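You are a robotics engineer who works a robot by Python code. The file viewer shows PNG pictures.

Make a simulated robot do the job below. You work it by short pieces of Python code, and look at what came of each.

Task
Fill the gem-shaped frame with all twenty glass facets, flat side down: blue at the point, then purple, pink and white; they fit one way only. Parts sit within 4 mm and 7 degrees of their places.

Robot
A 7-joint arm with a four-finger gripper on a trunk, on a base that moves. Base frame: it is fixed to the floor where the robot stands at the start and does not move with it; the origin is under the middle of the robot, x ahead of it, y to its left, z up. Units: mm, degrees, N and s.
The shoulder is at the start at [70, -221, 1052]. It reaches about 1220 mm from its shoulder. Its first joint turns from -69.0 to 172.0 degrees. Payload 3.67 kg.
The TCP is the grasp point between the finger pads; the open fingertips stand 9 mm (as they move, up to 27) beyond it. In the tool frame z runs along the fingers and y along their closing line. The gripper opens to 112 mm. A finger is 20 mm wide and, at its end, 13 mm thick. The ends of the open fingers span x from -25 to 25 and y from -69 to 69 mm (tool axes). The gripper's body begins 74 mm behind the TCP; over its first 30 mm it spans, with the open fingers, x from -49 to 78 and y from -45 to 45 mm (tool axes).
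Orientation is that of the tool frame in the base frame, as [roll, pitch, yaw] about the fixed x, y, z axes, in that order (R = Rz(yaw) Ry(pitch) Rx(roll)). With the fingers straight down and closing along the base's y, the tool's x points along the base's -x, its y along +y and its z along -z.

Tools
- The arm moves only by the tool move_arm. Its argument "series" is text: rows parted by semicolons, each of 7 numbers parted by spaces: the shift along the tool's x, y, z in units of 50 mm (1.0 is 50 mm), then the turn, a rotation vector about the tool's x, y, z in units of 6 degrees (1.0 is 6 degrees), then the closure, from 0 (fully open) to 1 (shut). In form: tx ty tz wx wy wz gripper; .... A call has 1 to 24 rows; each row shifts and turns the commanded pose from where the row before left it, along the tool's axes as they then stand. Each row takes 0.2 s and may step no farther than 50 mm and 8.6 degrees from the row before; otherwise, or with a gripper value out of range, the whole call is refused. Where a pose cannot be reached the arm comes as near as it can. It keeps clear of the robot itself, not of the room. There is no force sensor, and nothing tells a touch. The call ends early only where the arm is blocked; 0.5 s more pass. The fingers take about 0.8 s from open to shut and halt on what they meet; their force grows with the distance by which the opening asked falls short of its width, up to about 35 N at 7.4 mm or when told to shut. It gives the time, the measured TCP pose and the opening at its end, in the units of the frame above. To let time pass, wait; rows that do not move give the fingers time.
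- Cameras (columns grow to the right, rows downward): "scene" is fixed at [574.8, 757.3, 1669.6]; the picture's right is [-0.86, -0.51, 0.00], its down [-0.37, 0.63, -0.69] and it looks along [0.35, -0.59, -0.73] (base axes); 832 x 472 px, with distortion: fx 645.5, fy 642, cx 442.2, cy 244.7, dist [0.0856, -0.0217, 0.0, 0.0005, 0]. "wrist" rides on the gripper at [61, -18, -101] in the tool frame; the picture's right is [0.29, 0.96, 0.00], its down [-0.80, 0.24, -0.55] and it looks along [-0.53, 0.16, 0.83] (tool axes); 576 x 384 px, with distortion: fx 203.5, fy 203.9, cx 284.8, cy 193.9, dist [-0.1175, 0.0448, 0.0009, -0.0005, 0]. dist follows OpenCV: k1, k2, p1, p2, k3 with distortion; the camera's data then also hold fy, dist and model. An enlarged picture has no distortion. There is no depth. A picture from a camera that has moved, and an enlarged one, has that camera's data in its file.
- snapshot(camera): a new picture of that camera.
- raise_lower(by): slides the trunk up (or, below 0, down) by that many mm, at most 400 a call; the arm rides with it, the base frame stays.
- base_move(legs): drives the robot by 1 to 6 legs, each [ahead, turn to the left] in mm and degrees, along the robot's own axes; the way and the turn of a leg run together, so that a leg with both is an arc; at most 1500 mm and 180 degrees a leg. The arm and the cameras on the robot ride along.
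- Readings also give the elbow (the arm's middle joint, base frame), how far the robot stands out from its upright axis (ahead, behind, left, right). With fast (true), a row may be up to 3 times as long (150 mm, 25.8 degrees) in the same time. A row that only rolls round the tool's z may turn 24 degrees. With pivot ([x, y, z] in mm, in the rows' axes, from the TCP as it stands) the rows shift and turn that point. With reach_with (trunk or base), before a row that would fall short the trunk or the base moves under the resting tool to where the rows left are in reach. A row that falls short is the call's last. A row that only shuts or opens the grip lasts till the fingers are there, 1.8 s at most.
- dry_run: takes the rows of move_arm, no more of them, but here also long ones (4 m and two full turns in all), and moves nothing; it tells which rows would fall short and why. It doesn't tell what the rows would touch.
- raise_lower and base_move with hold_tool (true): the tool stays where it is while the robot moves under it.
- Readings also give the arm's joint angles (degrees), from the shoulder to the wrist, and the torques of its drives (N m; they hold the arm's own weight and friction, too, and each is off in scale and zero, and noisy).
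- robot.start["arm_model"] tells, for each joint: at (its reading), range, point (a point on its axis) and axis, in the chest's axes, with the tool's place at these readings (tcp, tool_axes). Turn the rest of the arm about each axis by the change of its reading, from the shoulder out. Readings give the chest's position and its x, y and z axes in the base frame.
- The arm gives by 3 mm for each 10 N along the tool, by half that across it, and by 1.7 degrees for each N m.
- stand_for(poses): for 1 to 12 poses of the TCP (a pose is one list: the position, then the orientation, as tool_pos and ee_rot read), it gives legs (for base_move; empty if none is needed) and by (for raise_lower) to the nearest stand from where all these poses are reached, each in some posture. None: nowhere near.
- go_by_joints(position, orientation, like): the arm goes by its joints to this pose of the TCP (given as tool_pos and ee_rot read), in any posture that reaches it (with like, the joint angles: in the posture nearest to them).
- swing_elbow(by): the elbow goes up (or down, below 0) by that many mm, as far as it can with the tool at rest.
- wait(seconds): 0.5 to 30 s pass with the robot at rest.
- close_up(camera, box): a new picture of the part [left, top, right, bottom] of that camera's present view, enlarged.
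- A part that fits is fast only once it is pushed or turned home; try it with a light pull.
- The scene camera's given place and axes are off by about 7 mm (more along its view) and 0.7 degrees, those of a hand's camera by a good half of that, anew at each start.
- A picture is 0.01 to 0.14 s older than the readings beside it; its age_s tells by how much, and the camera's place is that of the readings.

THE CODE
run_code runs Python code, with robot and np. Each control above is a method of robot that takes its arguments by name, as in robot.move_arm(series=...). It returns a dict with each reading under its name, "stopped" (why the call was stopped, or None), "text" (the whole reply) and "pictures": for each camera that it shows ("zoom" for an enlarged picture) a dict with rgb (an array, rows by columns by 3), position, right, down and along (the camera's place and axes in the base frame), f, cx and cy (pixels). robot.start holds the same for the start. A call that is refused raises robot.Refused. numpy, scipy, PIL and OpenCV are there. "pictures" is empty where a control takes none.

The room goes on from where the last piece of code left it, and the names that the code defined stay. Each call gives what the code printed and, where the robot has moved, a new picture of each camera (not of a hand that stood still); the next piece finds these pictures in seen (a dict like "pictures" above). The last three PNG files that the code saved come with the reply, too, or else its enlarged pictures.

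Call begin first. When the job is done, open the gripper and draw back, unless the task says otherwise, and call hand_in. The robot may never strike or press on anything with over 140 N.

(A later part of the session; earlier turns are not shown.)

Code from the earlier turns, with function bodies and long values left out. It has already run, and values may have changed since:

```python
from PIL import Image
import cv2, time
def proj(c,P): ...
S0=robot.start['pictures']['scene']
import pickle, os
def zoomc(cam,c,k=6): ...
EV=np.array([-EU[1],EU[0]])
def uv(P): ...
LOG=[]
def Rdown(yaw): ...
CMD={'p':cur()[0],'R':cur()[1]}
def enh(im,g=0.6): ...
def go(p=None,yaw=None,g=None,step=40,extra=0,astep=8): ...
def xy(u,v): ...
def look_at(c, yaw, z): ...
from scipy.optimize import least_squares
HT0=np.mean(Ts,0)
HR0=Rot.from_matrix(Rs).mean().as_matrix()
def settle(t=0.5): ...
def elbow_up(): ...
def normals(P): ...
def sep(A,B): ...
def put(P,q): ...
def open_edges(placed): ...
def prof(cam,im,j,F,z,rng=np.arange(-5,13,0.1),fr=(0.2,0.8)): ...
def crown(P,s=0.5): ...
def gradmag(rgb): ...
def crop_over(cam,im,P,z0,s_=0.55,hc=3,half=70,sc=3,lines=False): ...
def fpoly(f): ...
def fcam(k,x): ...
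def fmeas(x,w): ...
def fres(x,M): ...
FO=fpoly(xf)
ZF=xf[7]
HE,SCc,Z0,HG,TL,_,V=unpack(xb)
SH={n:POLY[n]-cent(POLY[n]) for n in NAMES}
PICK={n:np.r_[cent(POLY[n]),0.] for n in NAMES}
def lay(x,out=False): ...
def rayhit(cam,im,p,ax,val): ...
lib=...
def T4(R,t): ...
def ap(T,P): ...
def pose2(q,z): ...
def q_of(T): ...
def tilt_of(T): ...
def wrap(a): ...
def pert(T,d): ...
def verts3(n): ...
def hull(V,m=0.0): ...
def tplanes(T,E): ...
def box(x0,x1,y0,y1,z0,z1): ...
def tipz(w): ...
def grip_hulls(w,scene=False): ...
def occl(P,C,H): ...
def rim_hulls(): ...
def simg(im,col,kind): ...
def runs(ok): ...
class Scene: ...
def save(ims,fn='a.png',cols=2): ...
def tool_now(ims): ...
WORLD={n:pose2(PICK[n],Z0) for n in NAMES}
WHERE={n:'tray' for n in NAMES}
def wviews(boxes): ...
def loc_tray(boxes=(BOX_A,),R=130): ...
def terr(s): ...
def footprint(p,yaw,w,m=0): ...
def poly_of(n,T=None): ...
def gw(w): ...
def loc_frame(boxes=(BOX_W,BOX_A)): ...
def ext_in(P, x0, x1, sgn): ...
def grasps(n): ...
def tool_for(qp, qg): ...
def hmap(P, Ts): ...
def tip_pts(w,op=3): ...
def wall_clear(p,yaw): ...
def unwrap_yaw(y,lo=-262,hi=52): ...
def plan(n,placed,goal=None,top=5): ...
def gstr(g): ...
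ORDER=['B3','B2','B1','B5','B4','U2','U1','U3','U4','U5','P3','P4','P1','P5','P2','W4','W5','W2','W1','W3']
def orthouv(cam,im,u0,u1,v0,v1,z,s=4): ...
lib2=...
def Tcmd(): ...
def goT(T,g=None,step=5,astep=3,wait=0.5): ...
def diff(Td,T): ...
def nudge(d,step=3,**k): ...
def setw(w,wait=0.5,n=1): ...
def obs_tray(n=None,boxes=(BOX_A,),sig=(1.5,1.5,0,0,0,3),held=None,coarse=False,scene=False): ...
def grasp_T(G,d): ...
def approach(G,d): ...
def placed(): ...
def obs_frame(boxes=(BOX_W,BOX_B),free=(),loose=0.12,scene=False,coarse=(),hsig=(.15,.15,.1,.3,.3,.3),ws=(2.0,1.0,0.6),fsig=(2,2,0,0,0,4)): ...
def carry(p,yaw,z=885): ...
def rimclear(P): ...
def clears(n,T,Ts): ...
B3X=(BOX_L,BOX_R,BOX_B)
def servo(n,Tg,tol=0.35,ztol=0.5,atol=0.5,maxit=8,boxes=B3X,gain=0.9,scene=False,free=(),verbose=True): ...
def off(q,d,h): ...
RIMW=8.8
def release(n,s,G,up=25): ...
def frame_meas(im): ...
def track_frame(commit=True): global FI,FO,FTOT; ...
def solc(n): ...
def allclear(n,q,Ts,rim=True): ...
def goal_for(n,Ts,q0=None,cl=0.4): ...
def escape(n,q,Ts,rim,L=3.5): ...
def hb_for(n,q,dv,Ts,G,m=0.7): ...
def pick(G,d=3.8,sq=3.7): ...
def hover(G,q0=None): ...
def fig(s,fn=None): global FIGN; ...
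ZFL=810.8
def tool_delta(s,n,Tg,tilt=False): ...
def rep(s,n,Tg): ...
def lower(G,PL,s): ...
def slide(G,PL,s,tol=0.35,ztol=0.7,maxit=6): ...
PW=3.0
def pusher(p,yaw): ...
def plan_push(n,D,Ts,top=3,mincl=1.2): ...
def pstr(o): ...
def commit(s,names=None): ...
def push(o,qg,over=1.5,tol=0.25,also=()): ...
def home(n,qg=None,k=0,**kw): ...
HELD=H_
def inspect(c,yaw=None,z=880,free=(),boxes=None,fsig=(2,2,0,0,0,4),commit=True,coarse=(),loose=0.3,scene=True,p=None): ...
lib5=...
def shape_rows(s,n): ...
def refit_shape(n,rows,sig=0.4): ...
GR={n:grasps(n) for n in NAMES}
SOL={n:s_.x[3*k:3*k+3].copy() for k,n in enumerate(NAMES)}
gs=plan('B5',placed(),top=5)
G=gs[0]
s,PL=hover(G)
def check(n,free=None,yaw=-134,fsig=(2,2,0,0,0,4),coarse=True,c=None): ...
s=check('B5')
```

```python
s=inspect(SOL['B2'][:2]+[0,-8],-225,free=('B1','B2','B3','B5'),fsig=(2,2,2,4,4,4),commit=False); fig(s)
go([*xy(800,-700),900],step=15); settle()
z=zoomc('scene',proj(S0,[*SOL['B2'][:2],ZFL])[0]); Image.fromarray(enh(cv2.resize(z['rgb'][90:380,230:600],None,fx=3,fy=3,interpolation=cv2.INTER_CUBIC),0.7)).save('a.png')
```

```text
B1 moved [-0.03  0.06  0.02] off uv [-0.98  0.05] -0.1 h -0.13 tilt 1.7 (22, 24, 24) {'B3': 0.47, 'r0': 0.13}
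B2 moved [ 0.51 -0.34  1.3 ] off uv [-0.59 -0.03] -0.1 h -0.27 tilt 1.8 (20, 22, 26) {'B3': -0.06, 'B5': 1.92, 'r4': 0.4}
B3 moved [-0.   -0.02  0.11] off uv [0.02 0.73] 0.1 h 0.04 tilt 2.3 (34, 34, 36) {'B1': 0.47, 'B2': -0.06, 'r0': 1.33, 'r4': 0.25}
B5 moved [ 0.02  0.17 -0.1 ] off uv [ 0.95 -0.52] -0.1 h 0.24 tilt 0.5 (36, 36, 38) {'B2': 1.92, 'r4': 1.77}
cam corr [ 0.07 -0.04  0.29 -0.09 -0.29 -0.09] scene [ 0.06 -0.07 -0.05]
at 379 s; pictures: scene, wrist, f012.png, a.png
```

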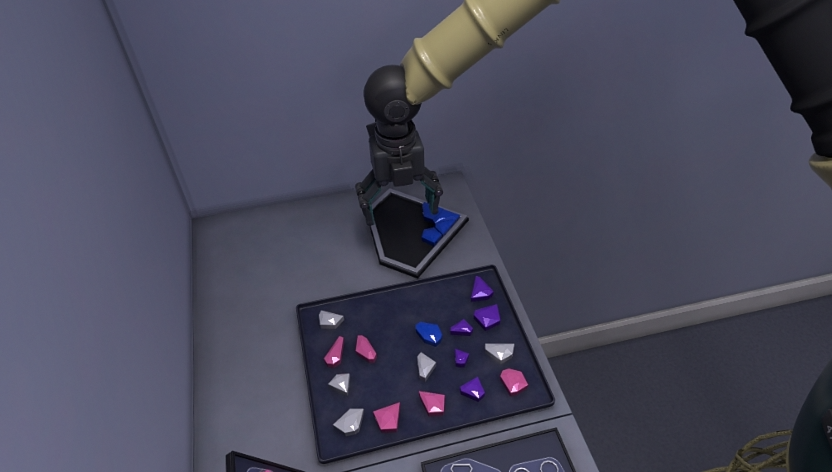

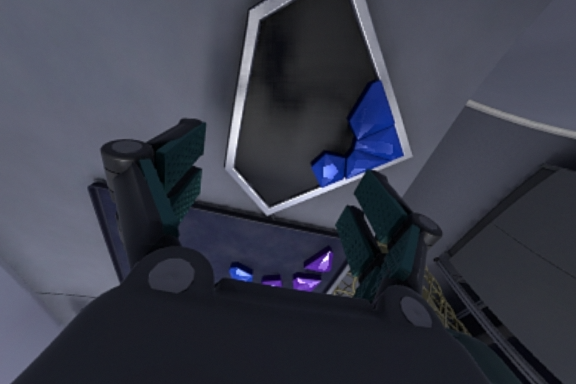

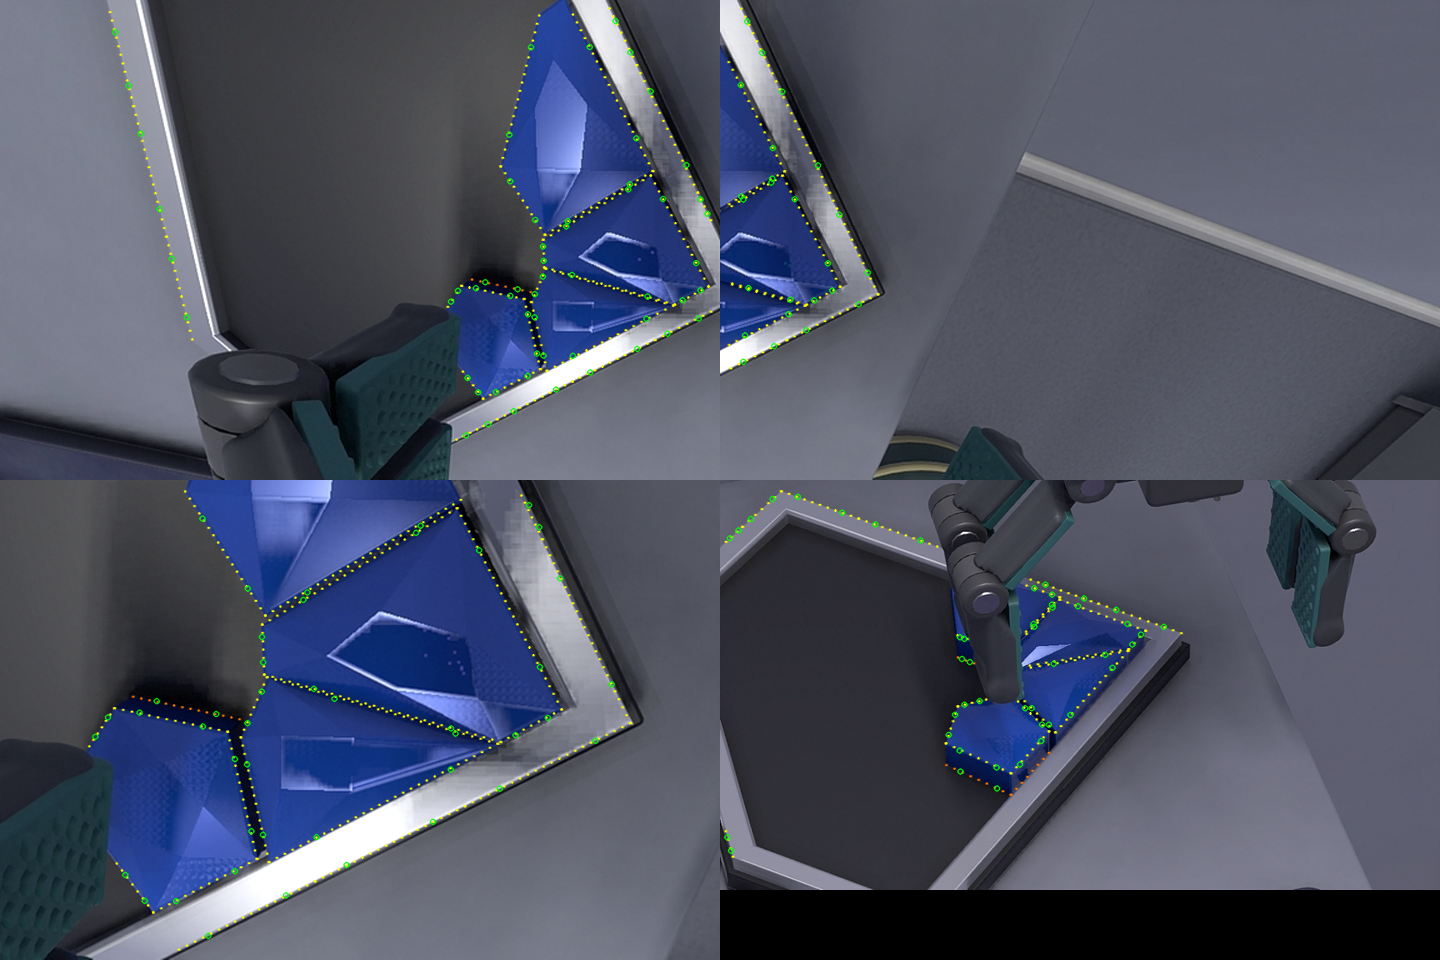

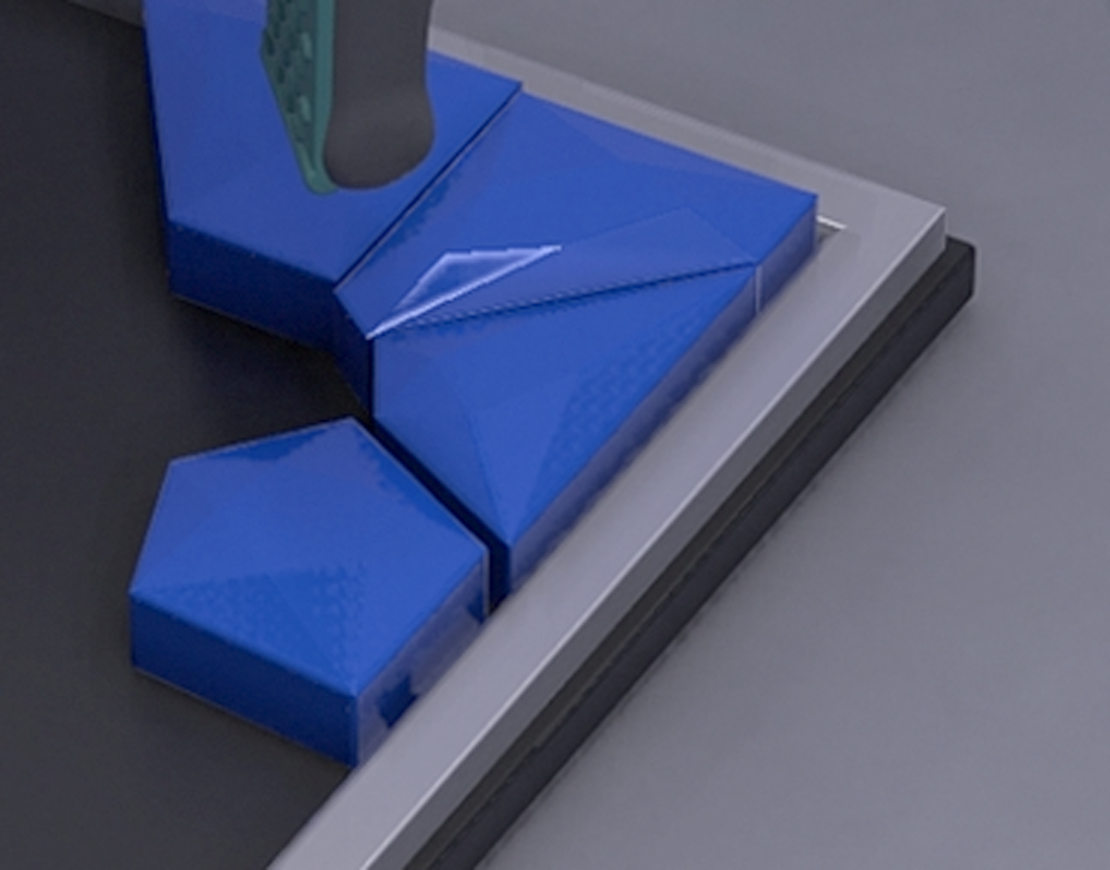

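```python
lib=lib.replace("L=np.linalg.norm(b-a); sg*=max(1,np.sqrt(15/L))","""L=np.linalg.norm(b-a); sg*=max(1,np.sqrt(15/L))
            if s.frame and n!='F' and k=='s' and not s.objs[n].get('held') and rimclear(W.mean(0)[None,:2])<2.5: sg*=4""")
lib=lib.replace("elif sl>0.12: E+=","elif sl>0.07: E+=")
exec(lib)
for m in placed(): WORLD[m]=pose2(q_of(s.Ts[m]),ZFL)
s=home('B5',also=('B2',)); s=check('B5')
gs=plan('B4',placed(),top=5); [print(gstr(g)) for g in gs]
```

```text
to go uv [-1.85  0.17] -0.2
  B5 edge 1 face +x yaw 19 lever -3.3 clear 6.0 L 1.9 ang 21 cost 0.1
  B5 edge 1 face +x yaw 19 lever -3.3 clear 6.0 L 1.9 ang 21 cost 0.1
  B5 edge 1 face +x yaw 19 lever -3.3 clear 6.0 L 1.9 ang 21 cost 0.1
 above [  0.32  -0.68 -13.38   0.21  -0.39   0.27]
 down [ 0.04  0.84 -0.72  0.36 -0.45  0.34] moved [0.01 0.12 0.06]
  rem 2.04 trav -0.5 h 4.3 {'B2': 2.2, 'r4': 1.78} (22, 22, 22) [-1.09 -0.31 -1.  ]
  rem 0.75 trav 0.9 h 3.9 {'B2': 1.26, 'r4': 0.44} (16, 16, 20) [-1.18 -0.37 -1.41]
  rem 0.22 trav 1.4 h 3.8 {'B2': 0.92, 'r4': 0.05} (16, 16, 16) [-1.1  -0.37 -1.48]
frame shift [ 0.02 -0.02 -0.01] 32
B2 moved [-0.11  0.27 -1.02] off uv [-0.76  0.77] -0.9 h 0.00 tilt 0.0 (33, 34, 34) {'B3': 0.61, 'B5': 0.13, 'r4': -0.72}
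B5 moved [ 0.01 -0.27  0.23] off uv [-0.8   0.19] 0.2 h 0.00 tilt 0.0 (42, 50, 50) {'B2': 0.13, 'r4': 0.11}
cam corr [ 0.7  -0.07 -0.55  0.43 -0.05 -0.07] scene [ 0.02 -0.06 -0.06]
B4 e1 pad w33.7 m8.3 x-6 com7 span19 | yaw -172->-130 wall94 tray8.6 tip14.3 cost1.8
B4 e1 pad w33.7 m8.6 x-8 com7 span18 | yaw -172->-130 wall94 tray8.6 tip14.3 cost1.9
B4 e0 pad w33.0 m10.0 x18 com3 span20 | yaw -24->18 wall76 tray6.2 tip14.3 cost2.4
B4 e0 pad w33.0 m10.0 x-18 com3 span20 | yaw -204->-162 wall76 tray6.2 tip14.3 cost2.4
B4 e1 pad w33.7 m6.3 x-4 com7 span17 | yaw -172->-130 wall94 tray7.7 tip14.3 cost2.7
at 412 s; pictures: scene, wrist, 856_zoom.png, 857_zoom.png, 858_zoom.png
```

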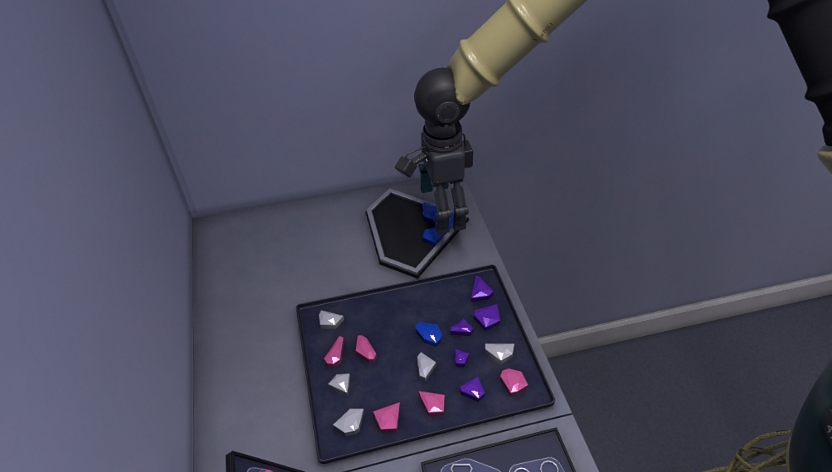

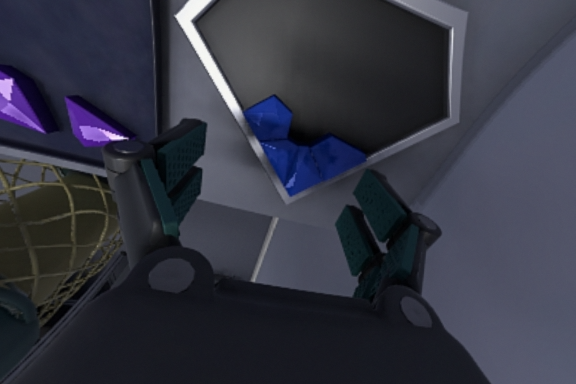

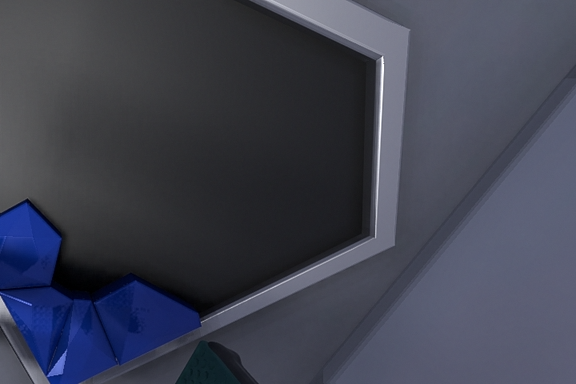

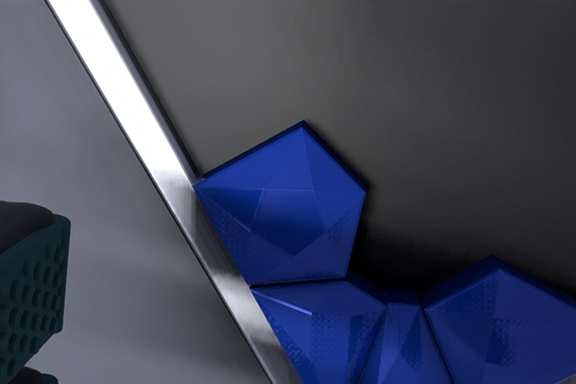

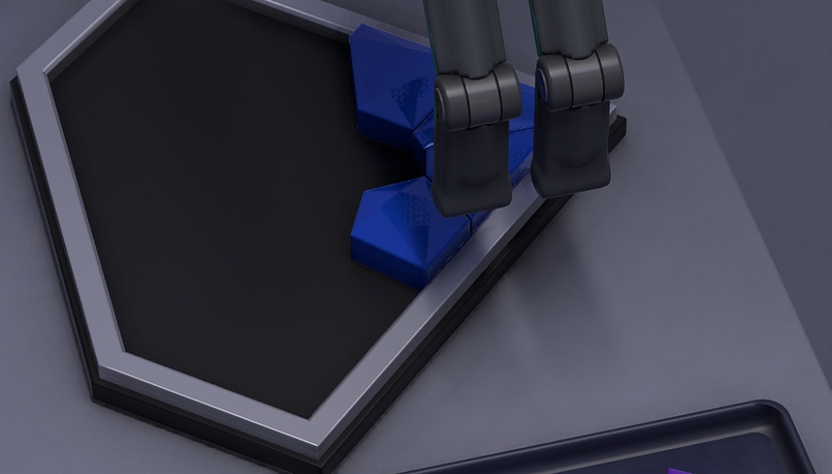

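```python
def deconflict():
    ns=list(placed()); q0=np.array([q_of(WORLD[m]) for m in ns]); prs=[(i,j) for i in range(len(ns)) for j in range(i) if sep(poly_of(ns[i]),poly_of(ns[j]))<1.5]
    nO=normals(FO); cO=(nO*FO).sum(1)-RIMW
    def f(x):
        q=q0+x.reshape(-1,3); P=[put(SH[m],q[i]) for i,m in enumerate(ns)]
        return np.r_[(x.reshape(-1,3)*[1,1,0.3]).ravel(),[3*min(0,sep(P[i],P[j])) for i,j in prs],np.ravel([3*np.minimum(0,(cO-Q@nO.T).min(0)) for Q in P])]
    x=least_squares(f,np.zeros(q0.size),max_nfev=8).x.reshape(-1,3)
    for i,m in enumerate(ns): WORLD[m]=pose2(q0[i]+x[i],ZFL)
def summary():
    print(' | '.join('%s %.1f %.1f %.1f°'%(m,*uv((q_of(WORLD[m])-SOL[m])[None,:2])[0],wrap(q_of(WORLD[m])[2]-SOL[m][2])) for m in ORDER if WHERE[m]=='frame'))
def togo(n):
    qg=goal_for(n,placed(),cl=0.3); return qg[:2]-WORLD[n][:2,3]
deconflict(); summary()
G=gs[0]
s=pick(G); s,PL=hover(G); s=lower(G,PL,s); s=slide(G,PL,s); fig(s)
```

```text
B3 0.1 0.5 0.5° | B2 -0.6 0.6 -0.1° | B1 -1.0 -0.0 -0.2° | B5 -0.8 0.2 0.2°
frame shift [-0.1   0.14  0.06] 25
seen B4 (22, 22, 22) [ 0.02  0.05 -0.1 ]
 above [-0.27 -0.02 -9.84  0.24  0.46 -0.21]
 at [-0.35  0.53 -1.06  0.08 -0.31  0.27]
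 at [-0.3  -0.03  0.25 -0.12 -0.04 -0.05]
gripped w 33.5 plan 33.7 shift [-0.61 -0.36 -0.01 -0.07  0.08 -0.53] depth 3.6 (40, 40, 40)
lifted [ 0.01 -0.01  0.02 -0.19 -0.07  0.01] (32, 32, 40) 33.5
goal off nominal uv [-0.24  0.14] -0.11 {'B1': 1.36, 'B2': 1.14, 'B3': 0.32, 'B5': 0.73} hb 7.6 escape uv [ 3.16 -1.51] 2.39
t 436.6 pos [1048.4, 44.6, 863.3] rot [179.8, 0.2, 50.7] w 33.5 q [144.8, 33.1, 1.8, 100.5, 140.6, 47.5, -11.0] elb uvz [ 398. -655.] 1387.3 err [-1.29  1.35 -0.66] [-0.28 -0.03  0.33]
  e [ 0.46 -0.27 -1.34  0.12  0.25 -0.26] h 18.3 {'B1': 2.67, 'B5': 2.05} 29 (33, 36, 48)
  e uv [0.19 0.91] [-2.09 -0.13  0.41  0.25] h 10.1 {'B1': 1.57, 'B3': 2.76} 31 (48, 48, 48)
  e uv [ 0.38 -0.61] [ 0.1  -0.14  0.29 -0.29] h 7.9 {'B1': 2.56, 'B3': 2.85, 'B5': 1.94} 30 (48, 48, 48)
  e uv [-0.6   0.14] [-0.55 -0.17  0.37  0.22] h 8.2 {'B1': 1.64, 'B2': 1.76, 'B3': 0.89, 'B5': 0.86} 29 (48, 48, 48)
  e uv [-0.09 -0.42] [-0.6  -0.17  0.36  0.25] h 8.2 {'B1': 1.7, 'B2': 1.12, 'B3': 0.5, 'B5': 0.24} 29 (48, 48, 48)
  e uv [-0.23 -0.47] [-0.53 -0.21  0.22 -0.26] h 8.2 {'B1': 1.85, 'B2': 1.2, 'B3': 0.64, 'B5': 0.37} 30 (48, 48, 48)
  e uv [-0.25 -0.47] [-0.55 -0.22  0.18 -0.27] h 8.2 {'B1': 1.86, 'B2': 1.22, 'B3': 0.66, 'B5': 0.37} 29 (48, 48, 48)
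  e uv [0.59 0.69] [-0.53  0.14  0.09  0.19] h 8.2 {'B1': 0.44, 'B2': 0.75, 'B3': -0.38, 'B5': 1.31} 30 (48, 48, 48)
  e uv [0.64 0.71] [-0.5   0.14  0.09  0.14] h 8.1 {'B1': 0.39, 'B2': 0.7, 'B3': -0.44, 'B5': 1.34} 31 (48, 48, 48)
  e uv [-0.1  -0.01] [-0.48  0.21  0.01  0.12] h 8.1 {'B1': 1.43, 'B2': 1.24, 'B3': 0.43, 'B5': 0.69} 29 (48, 48, 48)
at 448 s; pictures: scene, wrist, f013.png
```

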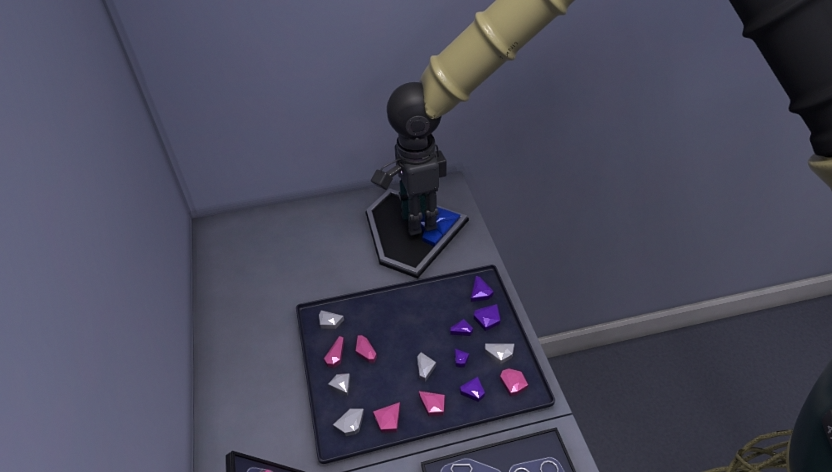

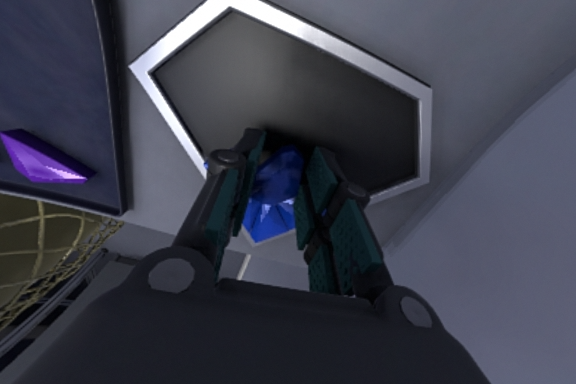

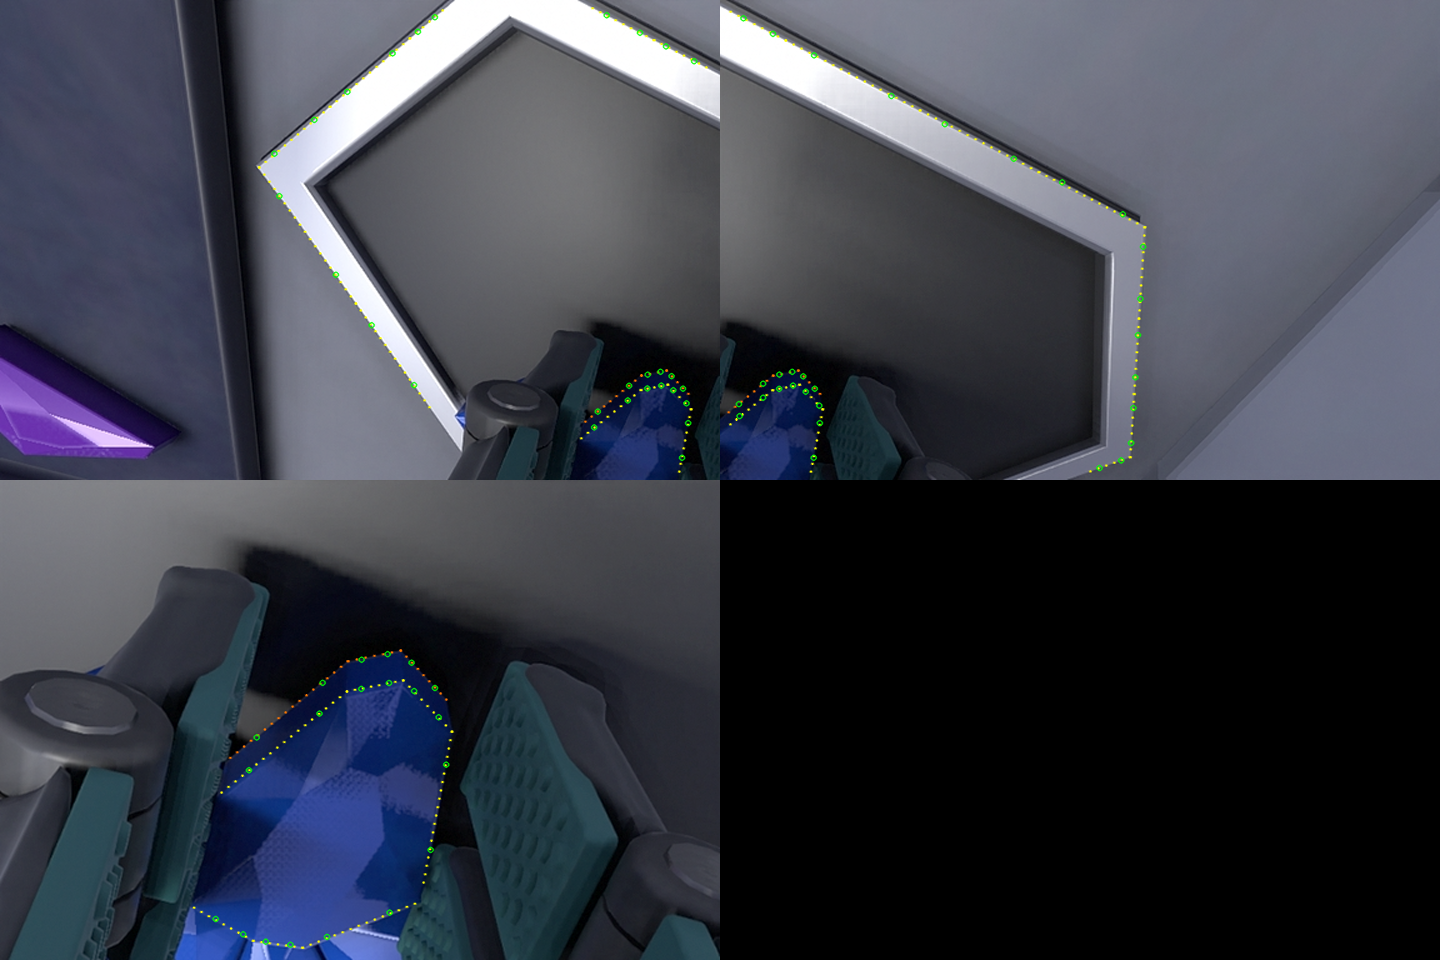

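```python
def neigh(n,d=4): return tuple(m for m in placed() if m!=n and sep(poly_of(m),poly_of(n))<d)
def homegoal(n): return goal_for(n,{},cl=0.3)
def finish(n,thr=0.8,chk=True):
    s=check(n); deconflict(); qg=homegoal(n); D=qg[:2]-WORLD[n][:2,3]; print('left uv',uv(D[None])[0])
    if np.linalg.norm(D)>thr and plan_push(n,D,placed()):
        home(n,qg,over=1.0); s=check(n); deconflict()
    summary(); return s
release('B4',s,G); s=finish('B4'); fig(s)
```

```text
released [-1.37  0.93  0.1  -0.79 -0.08  1.25] [0.33 0.23 0.4  0.65 1.47 0.65] (16, 18, 48)
frame shift [ 0.03 -0.01 -0.02] 32
B1 moved [-0.87  0.54  1.83] off uv [-1.26  0.98] 1.6 h 0.00 tilt 0.0 (26, 32, 50) {'B3': 0.04, 'r0': 0.12}
B2 moved [0.   0.92 0.15] off uv [0.09 1.21] 0.1 h 0.00 tilt 0.0 (23, 24, 28) {'B3': 0.63, 'B5': 0.41, 'r4': -0.1}
B3 moved [-0.65 -0.23  0.82] off uv [-0.54  0.8 ] 1.3 h 0.00 tilt 0.0 (18, 18, 34) {'B1': 0.04, 'B2': 0.63, 'r0': 0.56, 'r4': -0.06}
B4 moved [5.41 2.85 0.87] off uv [ 5.69 -1.72] 0.6 h 0.00 tilt 0.0 (54, 56, 56) {'B5': 2.23}
B5 moved [1.7  0.53 1.03] off uv [ 0.77 -0.65] 1.2 h 0.00 tilt 0.0 (38, 42, 46) {'B2': 0.41, 'B4': 2.23, 'r4': 1.54}
cam corr [ 0.09  0.01  0.94  0.25 -0.15 -0.03] scene [-0.09  0.08 -0.04]
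left uv [-6.86  1.67]
to go uv [-6.86  1.67] -0.6
  B4 edge 6 face +x yaw 20 lever -4.1 clear 6.0 L 7.1 ang 12 cost -0.9
  B4 edge 6 face +x yaw 20 lever -4.9 clear 6.0 L 7.1 ang 12 cost -0.9
  B4 edge 6 face +x yaw 20 lever -4.9 clear 6.0 L 7.1 ang 12 cost -0.9
 above [  0.18  -0.63 -14.04   0.1   -0.21  -0.19]
 down [ 0.01 -0.72 -2.3   0.13 -0.23 -0.2 ] moved [0.07 0.1  0.29]
  rem 6.93 trav 0.1 h 3.6 {'B5': 2.29} (22, 22, 22) [-1.09 -0.18 -1.75]
  rem 6.35 trav 0.8 h 3.0 {'B5': 2.06} (22, 22, 22) [-0.35 -0.34 -2.36]
  rem 4.85 trav 2.4 h 3.8 {'B1': 2.81, 'B5': 1.12} (22, 22, 22) [-0.58 -0.52 -1.53]
  rem 4.06 trav 3.2 h 4.2 {'B1': 2.76, 'B5': 0.65} (22, 22, 22) [-0.39  0.14 -1.1 ]
  rem 2.68 trav 4.7 h 4.0 {'B1': 2.36, 'B2': 2.19, 'B3': 2.84, 'B5': 0.06} (22, 22, 22) [-0.44 -0.22 -1.35]
  rem 0.63 trav 6.8 h 2.3 {'B1': 1.7, 'B2': 0.24, 'B3': 1.16, 'B5': -1.13} (22, 22, 22) [-1.33 -0.22 -3.08]
  rem 0.28 trav 7.3 h 2.6 {'B1': 1.42, 'B2': 0.21, 'B3': 0.79, 'B5': -1.23} (22, 22, 22) [-1.01 -0.69 -2.72]
  rem 0.28 trav 7.3 h 2.6 {'B1': 1.43, 'B2': 0.21, 'B3': 0.79, 'B5': -1.24} (20, 20, 20) [-0.6  -0.43 -2.71]
  rem 0.27 trav 7.3 h 2.7 {'B1': 1.43, 'B2': 0.2, 'B3': 0.78, 'B5': -1.25} (20, 20, 20) [-0.19 -0.16 -2.69]
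frame shift [ 0.03 -0.01 -0.02] 32
B1 moved [-0.01  1.41  0.03] off uv [-0.26  1.97] 1.7 h 0.00 tilt 0.0 (38, 38, 46) {'B3': -0.01, 'B4': 0.13, 'r0': 1.52}
B2 moved [-0.6  -0.65 -0.04] off uv [-0.76  1.15] -0.1 h 0.00 tilt 0.0 (19, 20, 24) {'B3': 0.63, 'B4': 0.46, 'B5': 1.13, 'r4': -0.6}
B3 moved [ 0.04 -0.17  0.14] off uv [-0.6   0.62] 1.5 h 0.00 tilt 0.0 (18, 18, 26) {'B1': -0.01, 'B2': 0.63, 'B4': 0.81, 'r0': 0.3, 'r4': 0.05}
B4 moved [-0.06 -0.12 -0.1 ] off uv [-0.64  1.48] 1.6 h 0.00 tilt 0.0 (44, 48, 58) {'B1': 0.13, 'B2': 0.46, 'B3': 0.81, 'B5': 0.27}
B5 moved [-1.57  0.63  0.05] off uv [0.12 0.91] 1.3 h 0.00 tilt 0.0 (32, 34, 40) {'B2': 1.13, 'B4': 0.27, 'r4': -0.06}
cam corr [ 0.94 -0.59  0.15  0.19 -0.11 -0.12] scene [-0.11  0.07 -0.04]
B3 -0.6 0.6 1.5° | B2 -0.4 0.8 -0.1° | B1 -0.3 2.0 1.7° | B5 0.2 0.9 1.2° | B4 -0.6 1.5 1.6°
at 491 s; pictures: scene, wrist, f014.png
```

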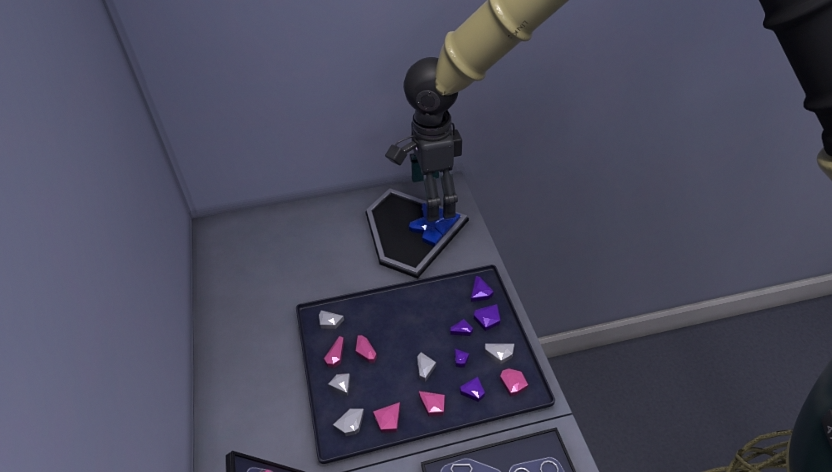

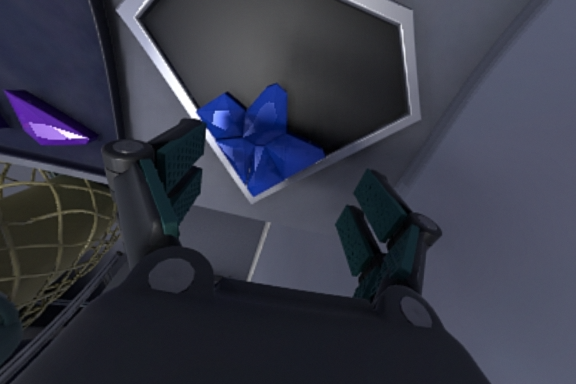

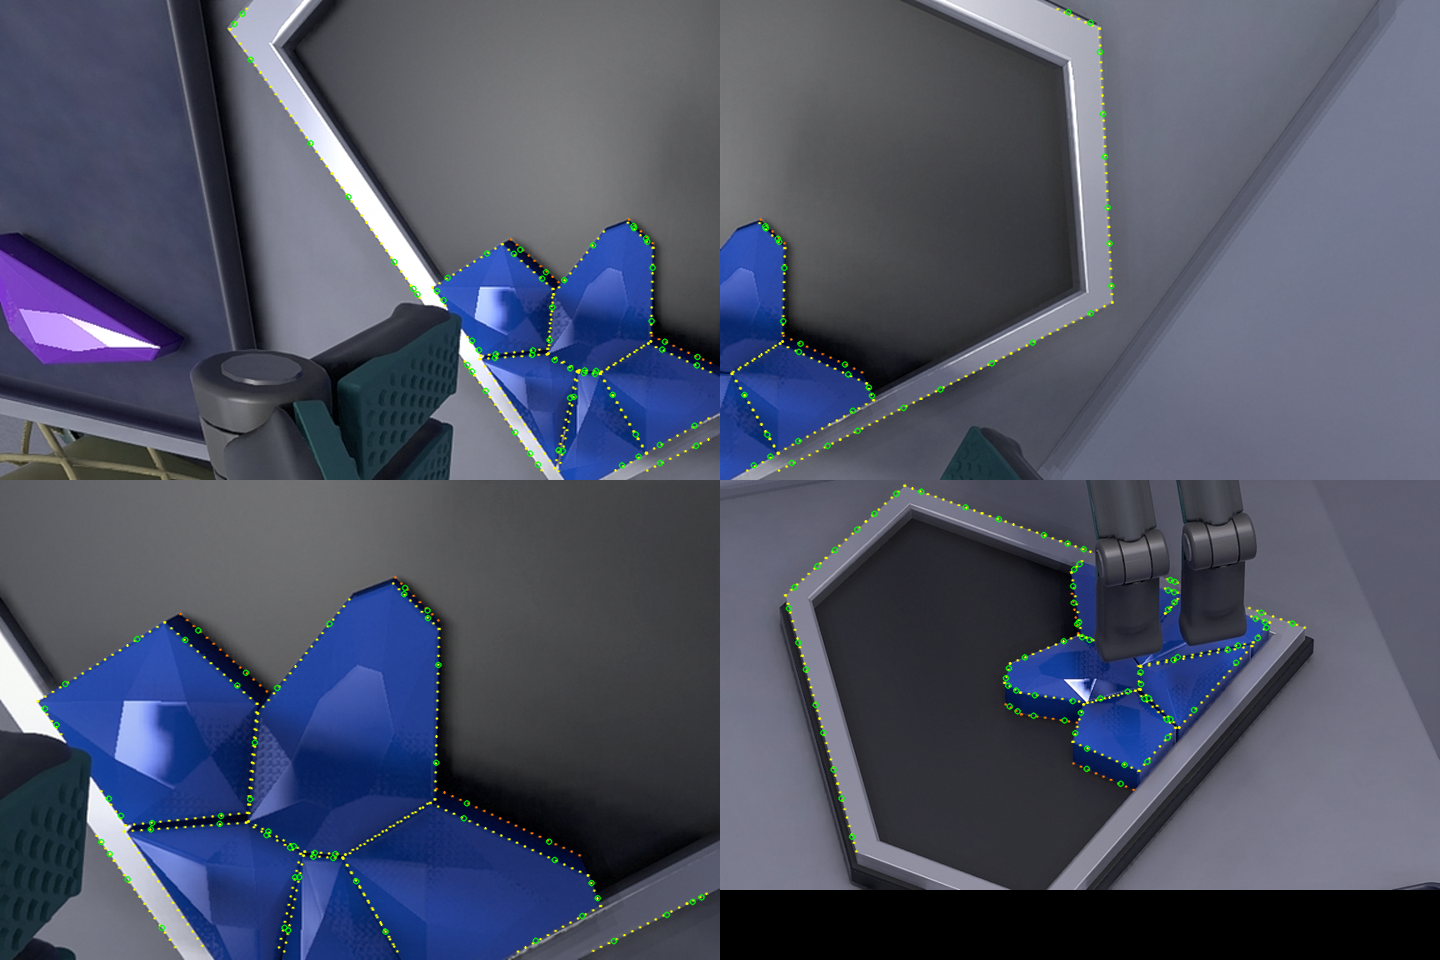

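```python
s=home('B4',homegoal('B4'),over=1.0,also=('B1',)); s=check('B4'); deconflict(); summary(); fig(s)
for n in ORDER[5:]:
    print(n,' | '.join('e%d w%.0f m%.0f com%.1f x%.1f'%(g['j'],g['w'],g['m'],g['com'],g['q'][0]) for g in GR[n][::2] if g['kind']=='slot'))
```

```text
to go uv [-0.53 -1.53] -1.6
  B4 edge 0 face +y yaw -161 lever -1.2 clear 2.1 L 1.6 ang 7 cost 0.9
  B4 edge 0 face -y yaw 19 lever -1.2 clear 2.1 L 1.6 ang 7 cost 0.9
  B4 edge 0 face +y yaw -161 lever 0.8 clear 4.1 L 1.6 ang 7 cost 1.7
 above [ -0.58  -0.05 -13.42   0.3   -0.28  -0.07]
 down [ 0.64  1.67 -0.83  0.35 -0.15 -0.07] moved [0. 0. 0.]
  rem 0.28 trav 0.1 h 2.9 {'B1': -2.97, 'B2': -3.87, 'B3': -3.26, 'B5': -0.87} (0, 0, 0) [-0.12 -0.63 -1.57]
  rem -1.06 trav 0.6 h 2.4 {'B1': -6.02, 'B2': -8.02, 'B3': -7.28, 'B5': -1.62} (0, 0, 0) [ 0.05 -0.51 -2.11]
frame shift [ 0.03 -0.01 -0.01] 32
B1 moved [ 0.24 -0.7  -0.09] off uv [-0.59  1.31] 1.6 h 0.00 tilt 0.0 (38, 38, 46) {'B3': 0.57, 'B4': 0.14, 'r0': 0.84}
B2 moved [-0.37 -0.06 -0.29] off uv [-0.69  0.98] -0.4 h 0.00 tilt 0.0 (24, 24, 24) {'B3': 0.52, 'B4': 0.45, 'B5': 1.05, 'r4': -0.58}
B3 moved [-0.43 -0.43 -0.36] off uv [-1.22  0.63] 1.1 h 0.00 tilt 0.0 (26, 26, 26) {'B1': 0.57, 'B2': 0.52, 'B4': 1.12, 'r0': 0.03, 'r4': -0.41}
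B4 moved [6.45 5.36 5.62] off uv [-0.79  0.72] 1.2 h 0.00 tilt 0.0 (42, 48, 58) {'B1': 0.14, 'B2': 0.45, 'B3': 1.12, 'B5': 0.92}
B5 moved [-0.01 -0.02 -0.01] off uv [0.13 0.86] 1.2 h 0.00 tilt 0.0 (38, 40, 40) {'B2': 1.05, 'B4': 0.92, 'r4': -0.01}
cam corr [-0.12 -0.29 -0.33  0.18 -0.1  -0.05] scene [-0.09  0.06 -0.05]
B3 -0.9 0.4 1.3° | B2 -0.4 0.7 -0.0° | B1 -0.6 1.3 1.6° | B5 0.1 0.9 1.2° | B4 -0.8 0.7 1.2°
U2 e1 w20 m12 com2.0 x-1.6
U1 e0 w40 m12 com2.4 x-0.2 | e2 w33 m10 com7.6 x5.7 | e4 w31 m22 com2.3 x-3.5
U3 e2 w37 m4 com12.8 x9.5 | e3 w39 m16 com3.4 x-4.3
U4 e4 w18 m10 com4.9 x1.7
U5 e1 w27 m13 com2.2 x1.0
P3 e1 w32 m17 com6.8 x-3.8
P4 e2 w30 m18 com3.4 x0.1 | e4 w29 m13 com2.7 x0.4
P1 e5 w21 m8 com9.2 x-8.9
P5 
P2 e3 w23 m12 com2.2 x-1.4
W4 e3 w27 m23 com0.3 x0.5
W5 e5 w29 m13 com0.0 x-2.4
W2 e0 w25 m14 com4.0 x-1.3 | e1 w25 m14 com3.8 x1.2
W1 e0 w32 m9 com0.8 x-2.0
W3 e0 w23 m14 com1.8 x1.2
at 512 s; pictures: scene, wrist, f015.png
```

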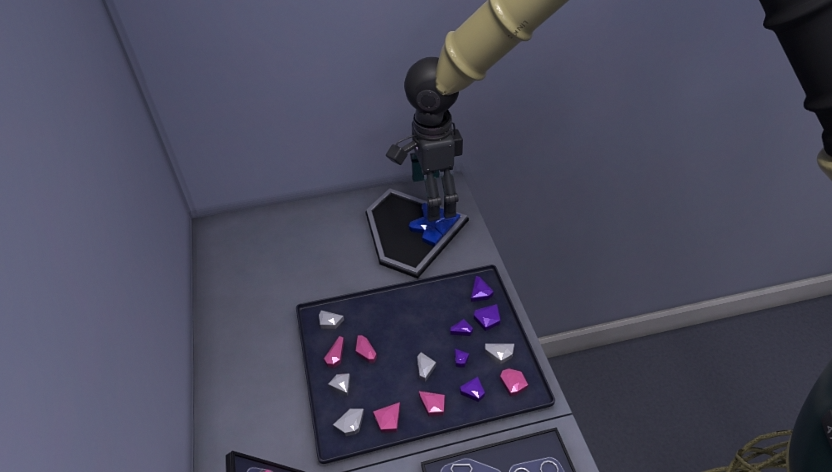

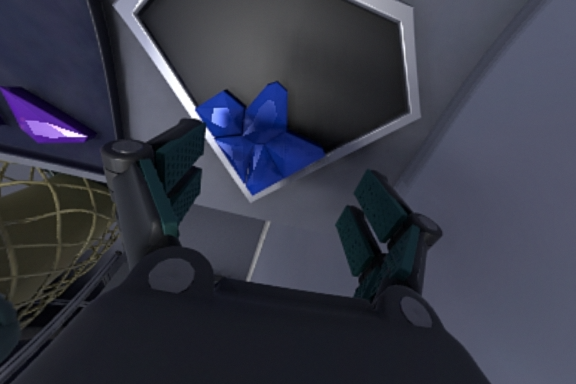

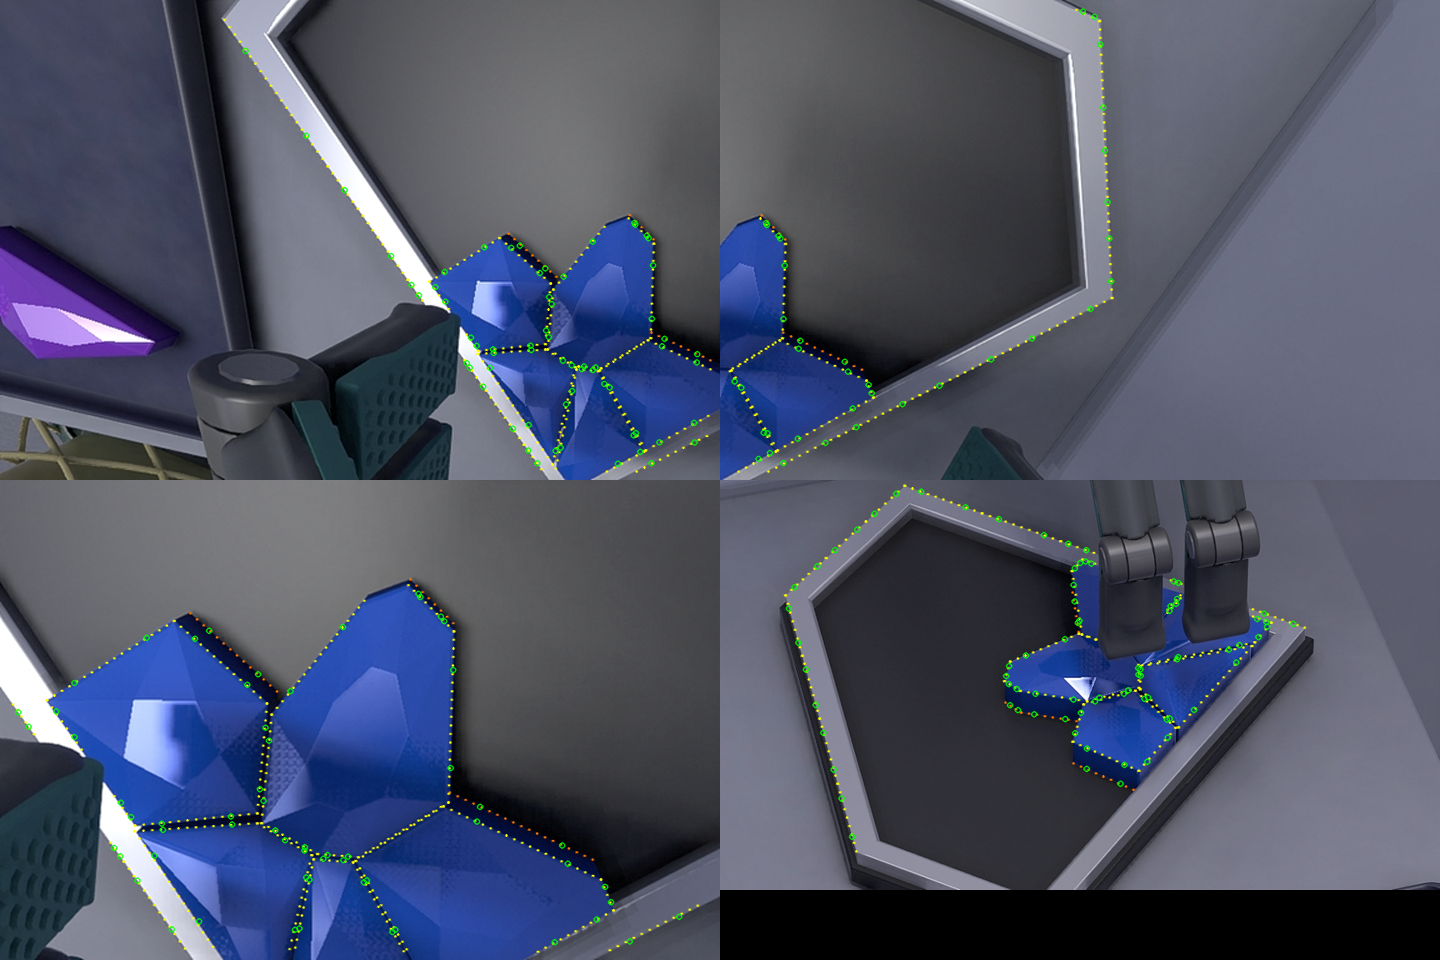

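```python
def push(o,qg,over=1.0,tol=0.25,also=()):
    n=o['n']; d=o['d']; p0=o['p']+2.5*o['nr']; tz=tipz(PW)
    near=min(rimclear(F) for e in(p0,o['p']+o['L']*d) for F in pusher(e,o['yaw']))<2; ht=7.0 if near else 4.0
    if CMD['p'][2]<870: go([*CMD['p'][:2],875],step=8)
    if abs(o['yaw']-CMD['yaw'])>5: go([*xy(770,-710),878],None,gw(PW),step=20); go(None,o['yaw'])
    go([*p0,876],o['yaw'],gw(PW),step=20); elbow_up(); go([*p0,ZFL+21+tz],step=5); settle()
    Td=T4(Rdown(o['yaw']),[*p0,ZFL+ht+tz]); s=obs_frame(B3X); e=diff(Td,s.Tt); e[3:5]=0
    nudge(e*[1,1,0,1,1,1]+[0,0,e[2]+17-ht,0,0,0],step=1.5); s=obs_frame(B3X); e=diff(Td,s.Tt)
    if np.linalg.norm(e[:2])>0.7: nudge(np.r_[e[:2],0],step=0.6,wait=0)
    nudge([0,0,e[2]+1],step=1.5); s=obs_frame(B3X); e=diff(Td,s.Tt)
    v=np.r_[e[:2]-2.5*o['nr'],e[2]]; T0=WORLD[n]; log=[]
    for i in range(14):
        nudge(v,step=0.5); s=obs_frame(B3X,loose=0.4)
        trav=(s.Tt[:2,3]-o['p'])@d; ctrav=(CMD['p'][:2]-o['p'])@d; rem=o['L']+0.15-trav; lat=(s.Tt[:2,3]-o['p'])-trav*d
        WORLD[n]=pert(T0,np.r_[d*max(0,trav-0.15),0,0,0,0]); log.append('%.1f(h%.1f)'%(rem,s.Tt[2,3]-tz-ZFL))
        if i==0: c0=ctrav-trav
        if rem<tol or ctrav-c0>o['L']+over+0.15: break
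        v=np.r_[d*np.clip(rem*0.7,0.5,2.0)-0.5*lat,0.5*(ZFL+ht+tz-s.Tt[2,3])]
    print('  push rem',' '.join(log))
    nudge(np.r_[2*o['nr'],0],step=1,wait=0); nudge([0,0,25],step=5,wait=0); return s
def release(n,s,G,up=25,op=16):
    q=q_of(s.Ts[n]); setw(G['w']+op,wait=0.6); del HELD[n]; WORLD[n]=pose2(q,ZFL); WHERE[n]='frame'
    nudge([0,0,up],step=6,wait=0)
lib5=lib5.replace("op=(G['wo']-G['w'])/2+2","op=8.5"); exec(lib5)
lib2=lib2.replace("+0.1*g['com']","+0.3*g['com']").replace("(0 if g['kind']=='slot' else 0.5)","(0 if g['kind']=='slot' else 1.5)"); exec(lib2)
for n in ORDER[5:10]: print(' || '.join(gstr(g) for g in plan(n,placed(),top=2)))
G=plan('U2',placed())[0]
```

```text
U2 e1 pad w25.3 m12.3 x-10 com2 span32 | yaw -154->-224 wall94 tray2.9 tip14.3 cost2.8 || U2 e1 pad w25.3 m9.0 x-12 com2 span20 | yaw -154->-224 wall92 tray4.9 tip14.3 cost3.0
U1 e2 pad w39.9 m9.8 x-0 com8 span39 | yaw -25->-131 wall23 tray1.3 tip13.7 cost3.8 || U1 e2 pad w39.9 m9.4 x8 com8 span39 | yaw -25->-131 wall23 tray3.9 tip14.3 cost3.8
U3 e4 pad w38.4 m3.7 x0 com13 span39 | yaw -130->-131 wall63 tray5.3 tip14.3 cost6.9 || U3 e4 pad w38.4 m3.7 x-2 com13 span39 | yaw -130->-131 wall63 tray5.3 tip14.3 cost7.1
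U4 e4 slot w17.6 m10.4 x2 com5 span26 | yaw -56->-47 wall113 tray10.5 tip14.3 cost0.8 || U4 e4 slot w17.6 m10.4 x-2 com5 span26 | yaw -236->-227 wall69 tray10.5 tip14.3 cost0.8
U5 e1 slot w26.6 m12.6 x1 com2 span29 | yaw 5->-102 wall137 tray3.1 tip5.4 cost-4.7 || U5 e1 slot w26.6 m12.6 x-1 com2 span29 | yaw -175->-282 wall110 tray3.1 tip5.4 cost-4.7
at 512 s; pictures: none, as the robot has not moved
```

```python
G=plan('U4',placed())[0]; print(gstr(G))
s=pick(G); s,PL=hover(G); s=lower(G,PL,s); s=slide(G,PL,s,tol=0.45); fig(s)
release('U4',s,G); s=check('U4'); deconflict(); summary(); fig(s)
```

```text
U4 e4 slot w17.6 m10.4 x2 com5 span26 | yaw -56->-47 wall113 tray10.5 tip14.3 cost0.8
frame shift [-0.05  0.08 -0.  ] 34
seen U4 (16, 16, 16) [-0.02  0.05  0.07]
 above [ 0.87  1.61 -9.83 -0.1  -0.08 -0.16]
 at [ 0.58 -0.64 -0.78  0.32  0.15 -0.16]
 at [ 0.26 -0.3   0.49 -0.11 -0.11  0.33]
 at [ 0.34 -1.11 -0.01  0.13 -0.    0.  ]
 at [0.29 0.72 0.28 0.16 0.04 0.01]
gripped w 18.2 plan 17.6 shift [ 0.1  -0.32  0.03 -0.24 -0.04 -0.46] depth 4.2 (28, 28, 32)
lifted [-0.07 -0.    0.13  0.55 -0.72 -0.51] (24, 24, 32) 18.2
goal off nominal uv [-0.56  0.25] 1.07 {'B4': 0.33, 'B5': 0.34} hb 8.2 escape uv [3.39 0.87] 2.5
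t 541.5 pos [1039.4, 62.5, 861.7] rot [-179.6, 0.0, 134.8] w 18.2 q [144.4, 32.8, 3.9, 101.3, 139.5, 48.0, -92.4] elb uvz [ 397. -652.] 1386.2 err [ 0.01 -0.69 -0.78] [-0.28  0.28 -0.01]
  e [ 1.12  0.74 -1.66  0.5  -0.15  0.09] h 18.7 {'B4': 2.33, 'B5': 1.68} 25 (38, 38, 48)
  e [-0.33  0.09  0.67  0.24  0.29 -0.37] h 16.3 {'B4': 2.56} 23 (42, 42, 48)
  e uv [0.31 0.12] [-3.15  0.23  0.28  0.14] h 11.8 {'B4': 2.44, 'B5': 2.77} 25 (42, 42, 48)
  e uv [-0.34  0.3 ] [-0.72  0.24  0.27  0.18] h 9.3 {'B4': 2.43} 22 (42, 42, 48)
  e uv [-1.8  -0.56] [-0.92  0.46  0.53  0.09] h 9.1 {'B4': 1.62, 'B5': 1.75} 24 (42, 42, 48)
  e uv [ 0.12 -0.9 ] [-0.88  0.63  0.48  0.07] h 9.1 {'B4': 1.01, 'B5': -0.12} 24 (36, 36, 42)
  e uv [ 0.11 -0.88] [-0.83  0.7   0.35  0.08] h 9.0 {'B4': 1.01, 'B5': -0.1} 25 (36, 36, 42)
  e uv [ 0.07 -0.61] [-0.72  0.76  0.3   0.09] h 8.9 {'B4': 0.89, 'B5': 0.1} 23 (36, 36, 42)
  e uv [ 0.07 -0.59] [-0.71  0.74  0.3   0.08] h 8.9 {'B4': 0.89, 'B5': 0.1} 23 (36, 36, 42)
  e uv [ 0.02 -0.31] [-0.47  0.94  0.1   0.15] h 8.7 {'B4': 0.69, 'B5': 0.23} 22 (36, 36, 42)
frame shift [ 0.02 -0.   -0.  ] 30
B1 moved [ 0.33 -1.25 -1.2 ] off uv [-1.25  0.2 ] 0.4 h 0.00 tilt 0.0 (28, 28, 28) {'B3': 0.63, 'B4': 0.27, 'r0': -0.04}
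B2 moved [-0.47 -0.97  0.17] off uv [-1.47  0.36] 0.1 h 0.00 tilt 0.0 (16, 16, 28) {'B3': 0.96, 'B4': 1.36, 'B5': -0.19, 'r4': -0.56}
B3 moved [ 0.   -0.49 -1.04] off uv [-1.28  0.07] 0.3 h 0.00 tilt 0.0 (14, 14, 22) {'B1': 0.63, 'B2': 0.96, 'B4': 0.84, 'r0': -0.1, 'r4': -0.13}
B4 moved [ 0.83 -1.1  -0.78] off uv [-0.99 -0.64] 0.4 h 0.00 tilt 0.0 (56, 66, 70) {'B1': 0.27, 'B2': 1.36, 'B3': 0.84, 'B5': 0.65, 'U4': 0.7}
B5 moved [-0.25 -2.68 -1.1 ] off uv [-1.95 -0.84] 0.1 h 0.00 tilt 0.0 (30, 38, 38) {'B2': -0.19, 'B4': 0.65, 'U4': 1.36, 'r4': 0.07}
U4 moved [ 0.5  -1.13 -0.59] off uv [-1.04 -0.59] 0.3 h 0.00 tilt 0.0 (42, 50, 50) {'B4': 0.7, 'B5': 1.36}
cam corr [-0.84 -0.27 -0.47  0.28 -0.18 -0.06] scene [-0.1   0.09 -0.02]
B3 -1.1 0.0 0.2° | B2 -1.3 -0.1 -0.1° | B1 -1.2 0.2 0.3° | B5 -1.8 -0.8 -0.2° | B4 -1.0 -0.6 0.4° | U4 -1.0 -0.6 0.3°
at 561 s; pictures: scene, wrist, f016.png, f017.png
```

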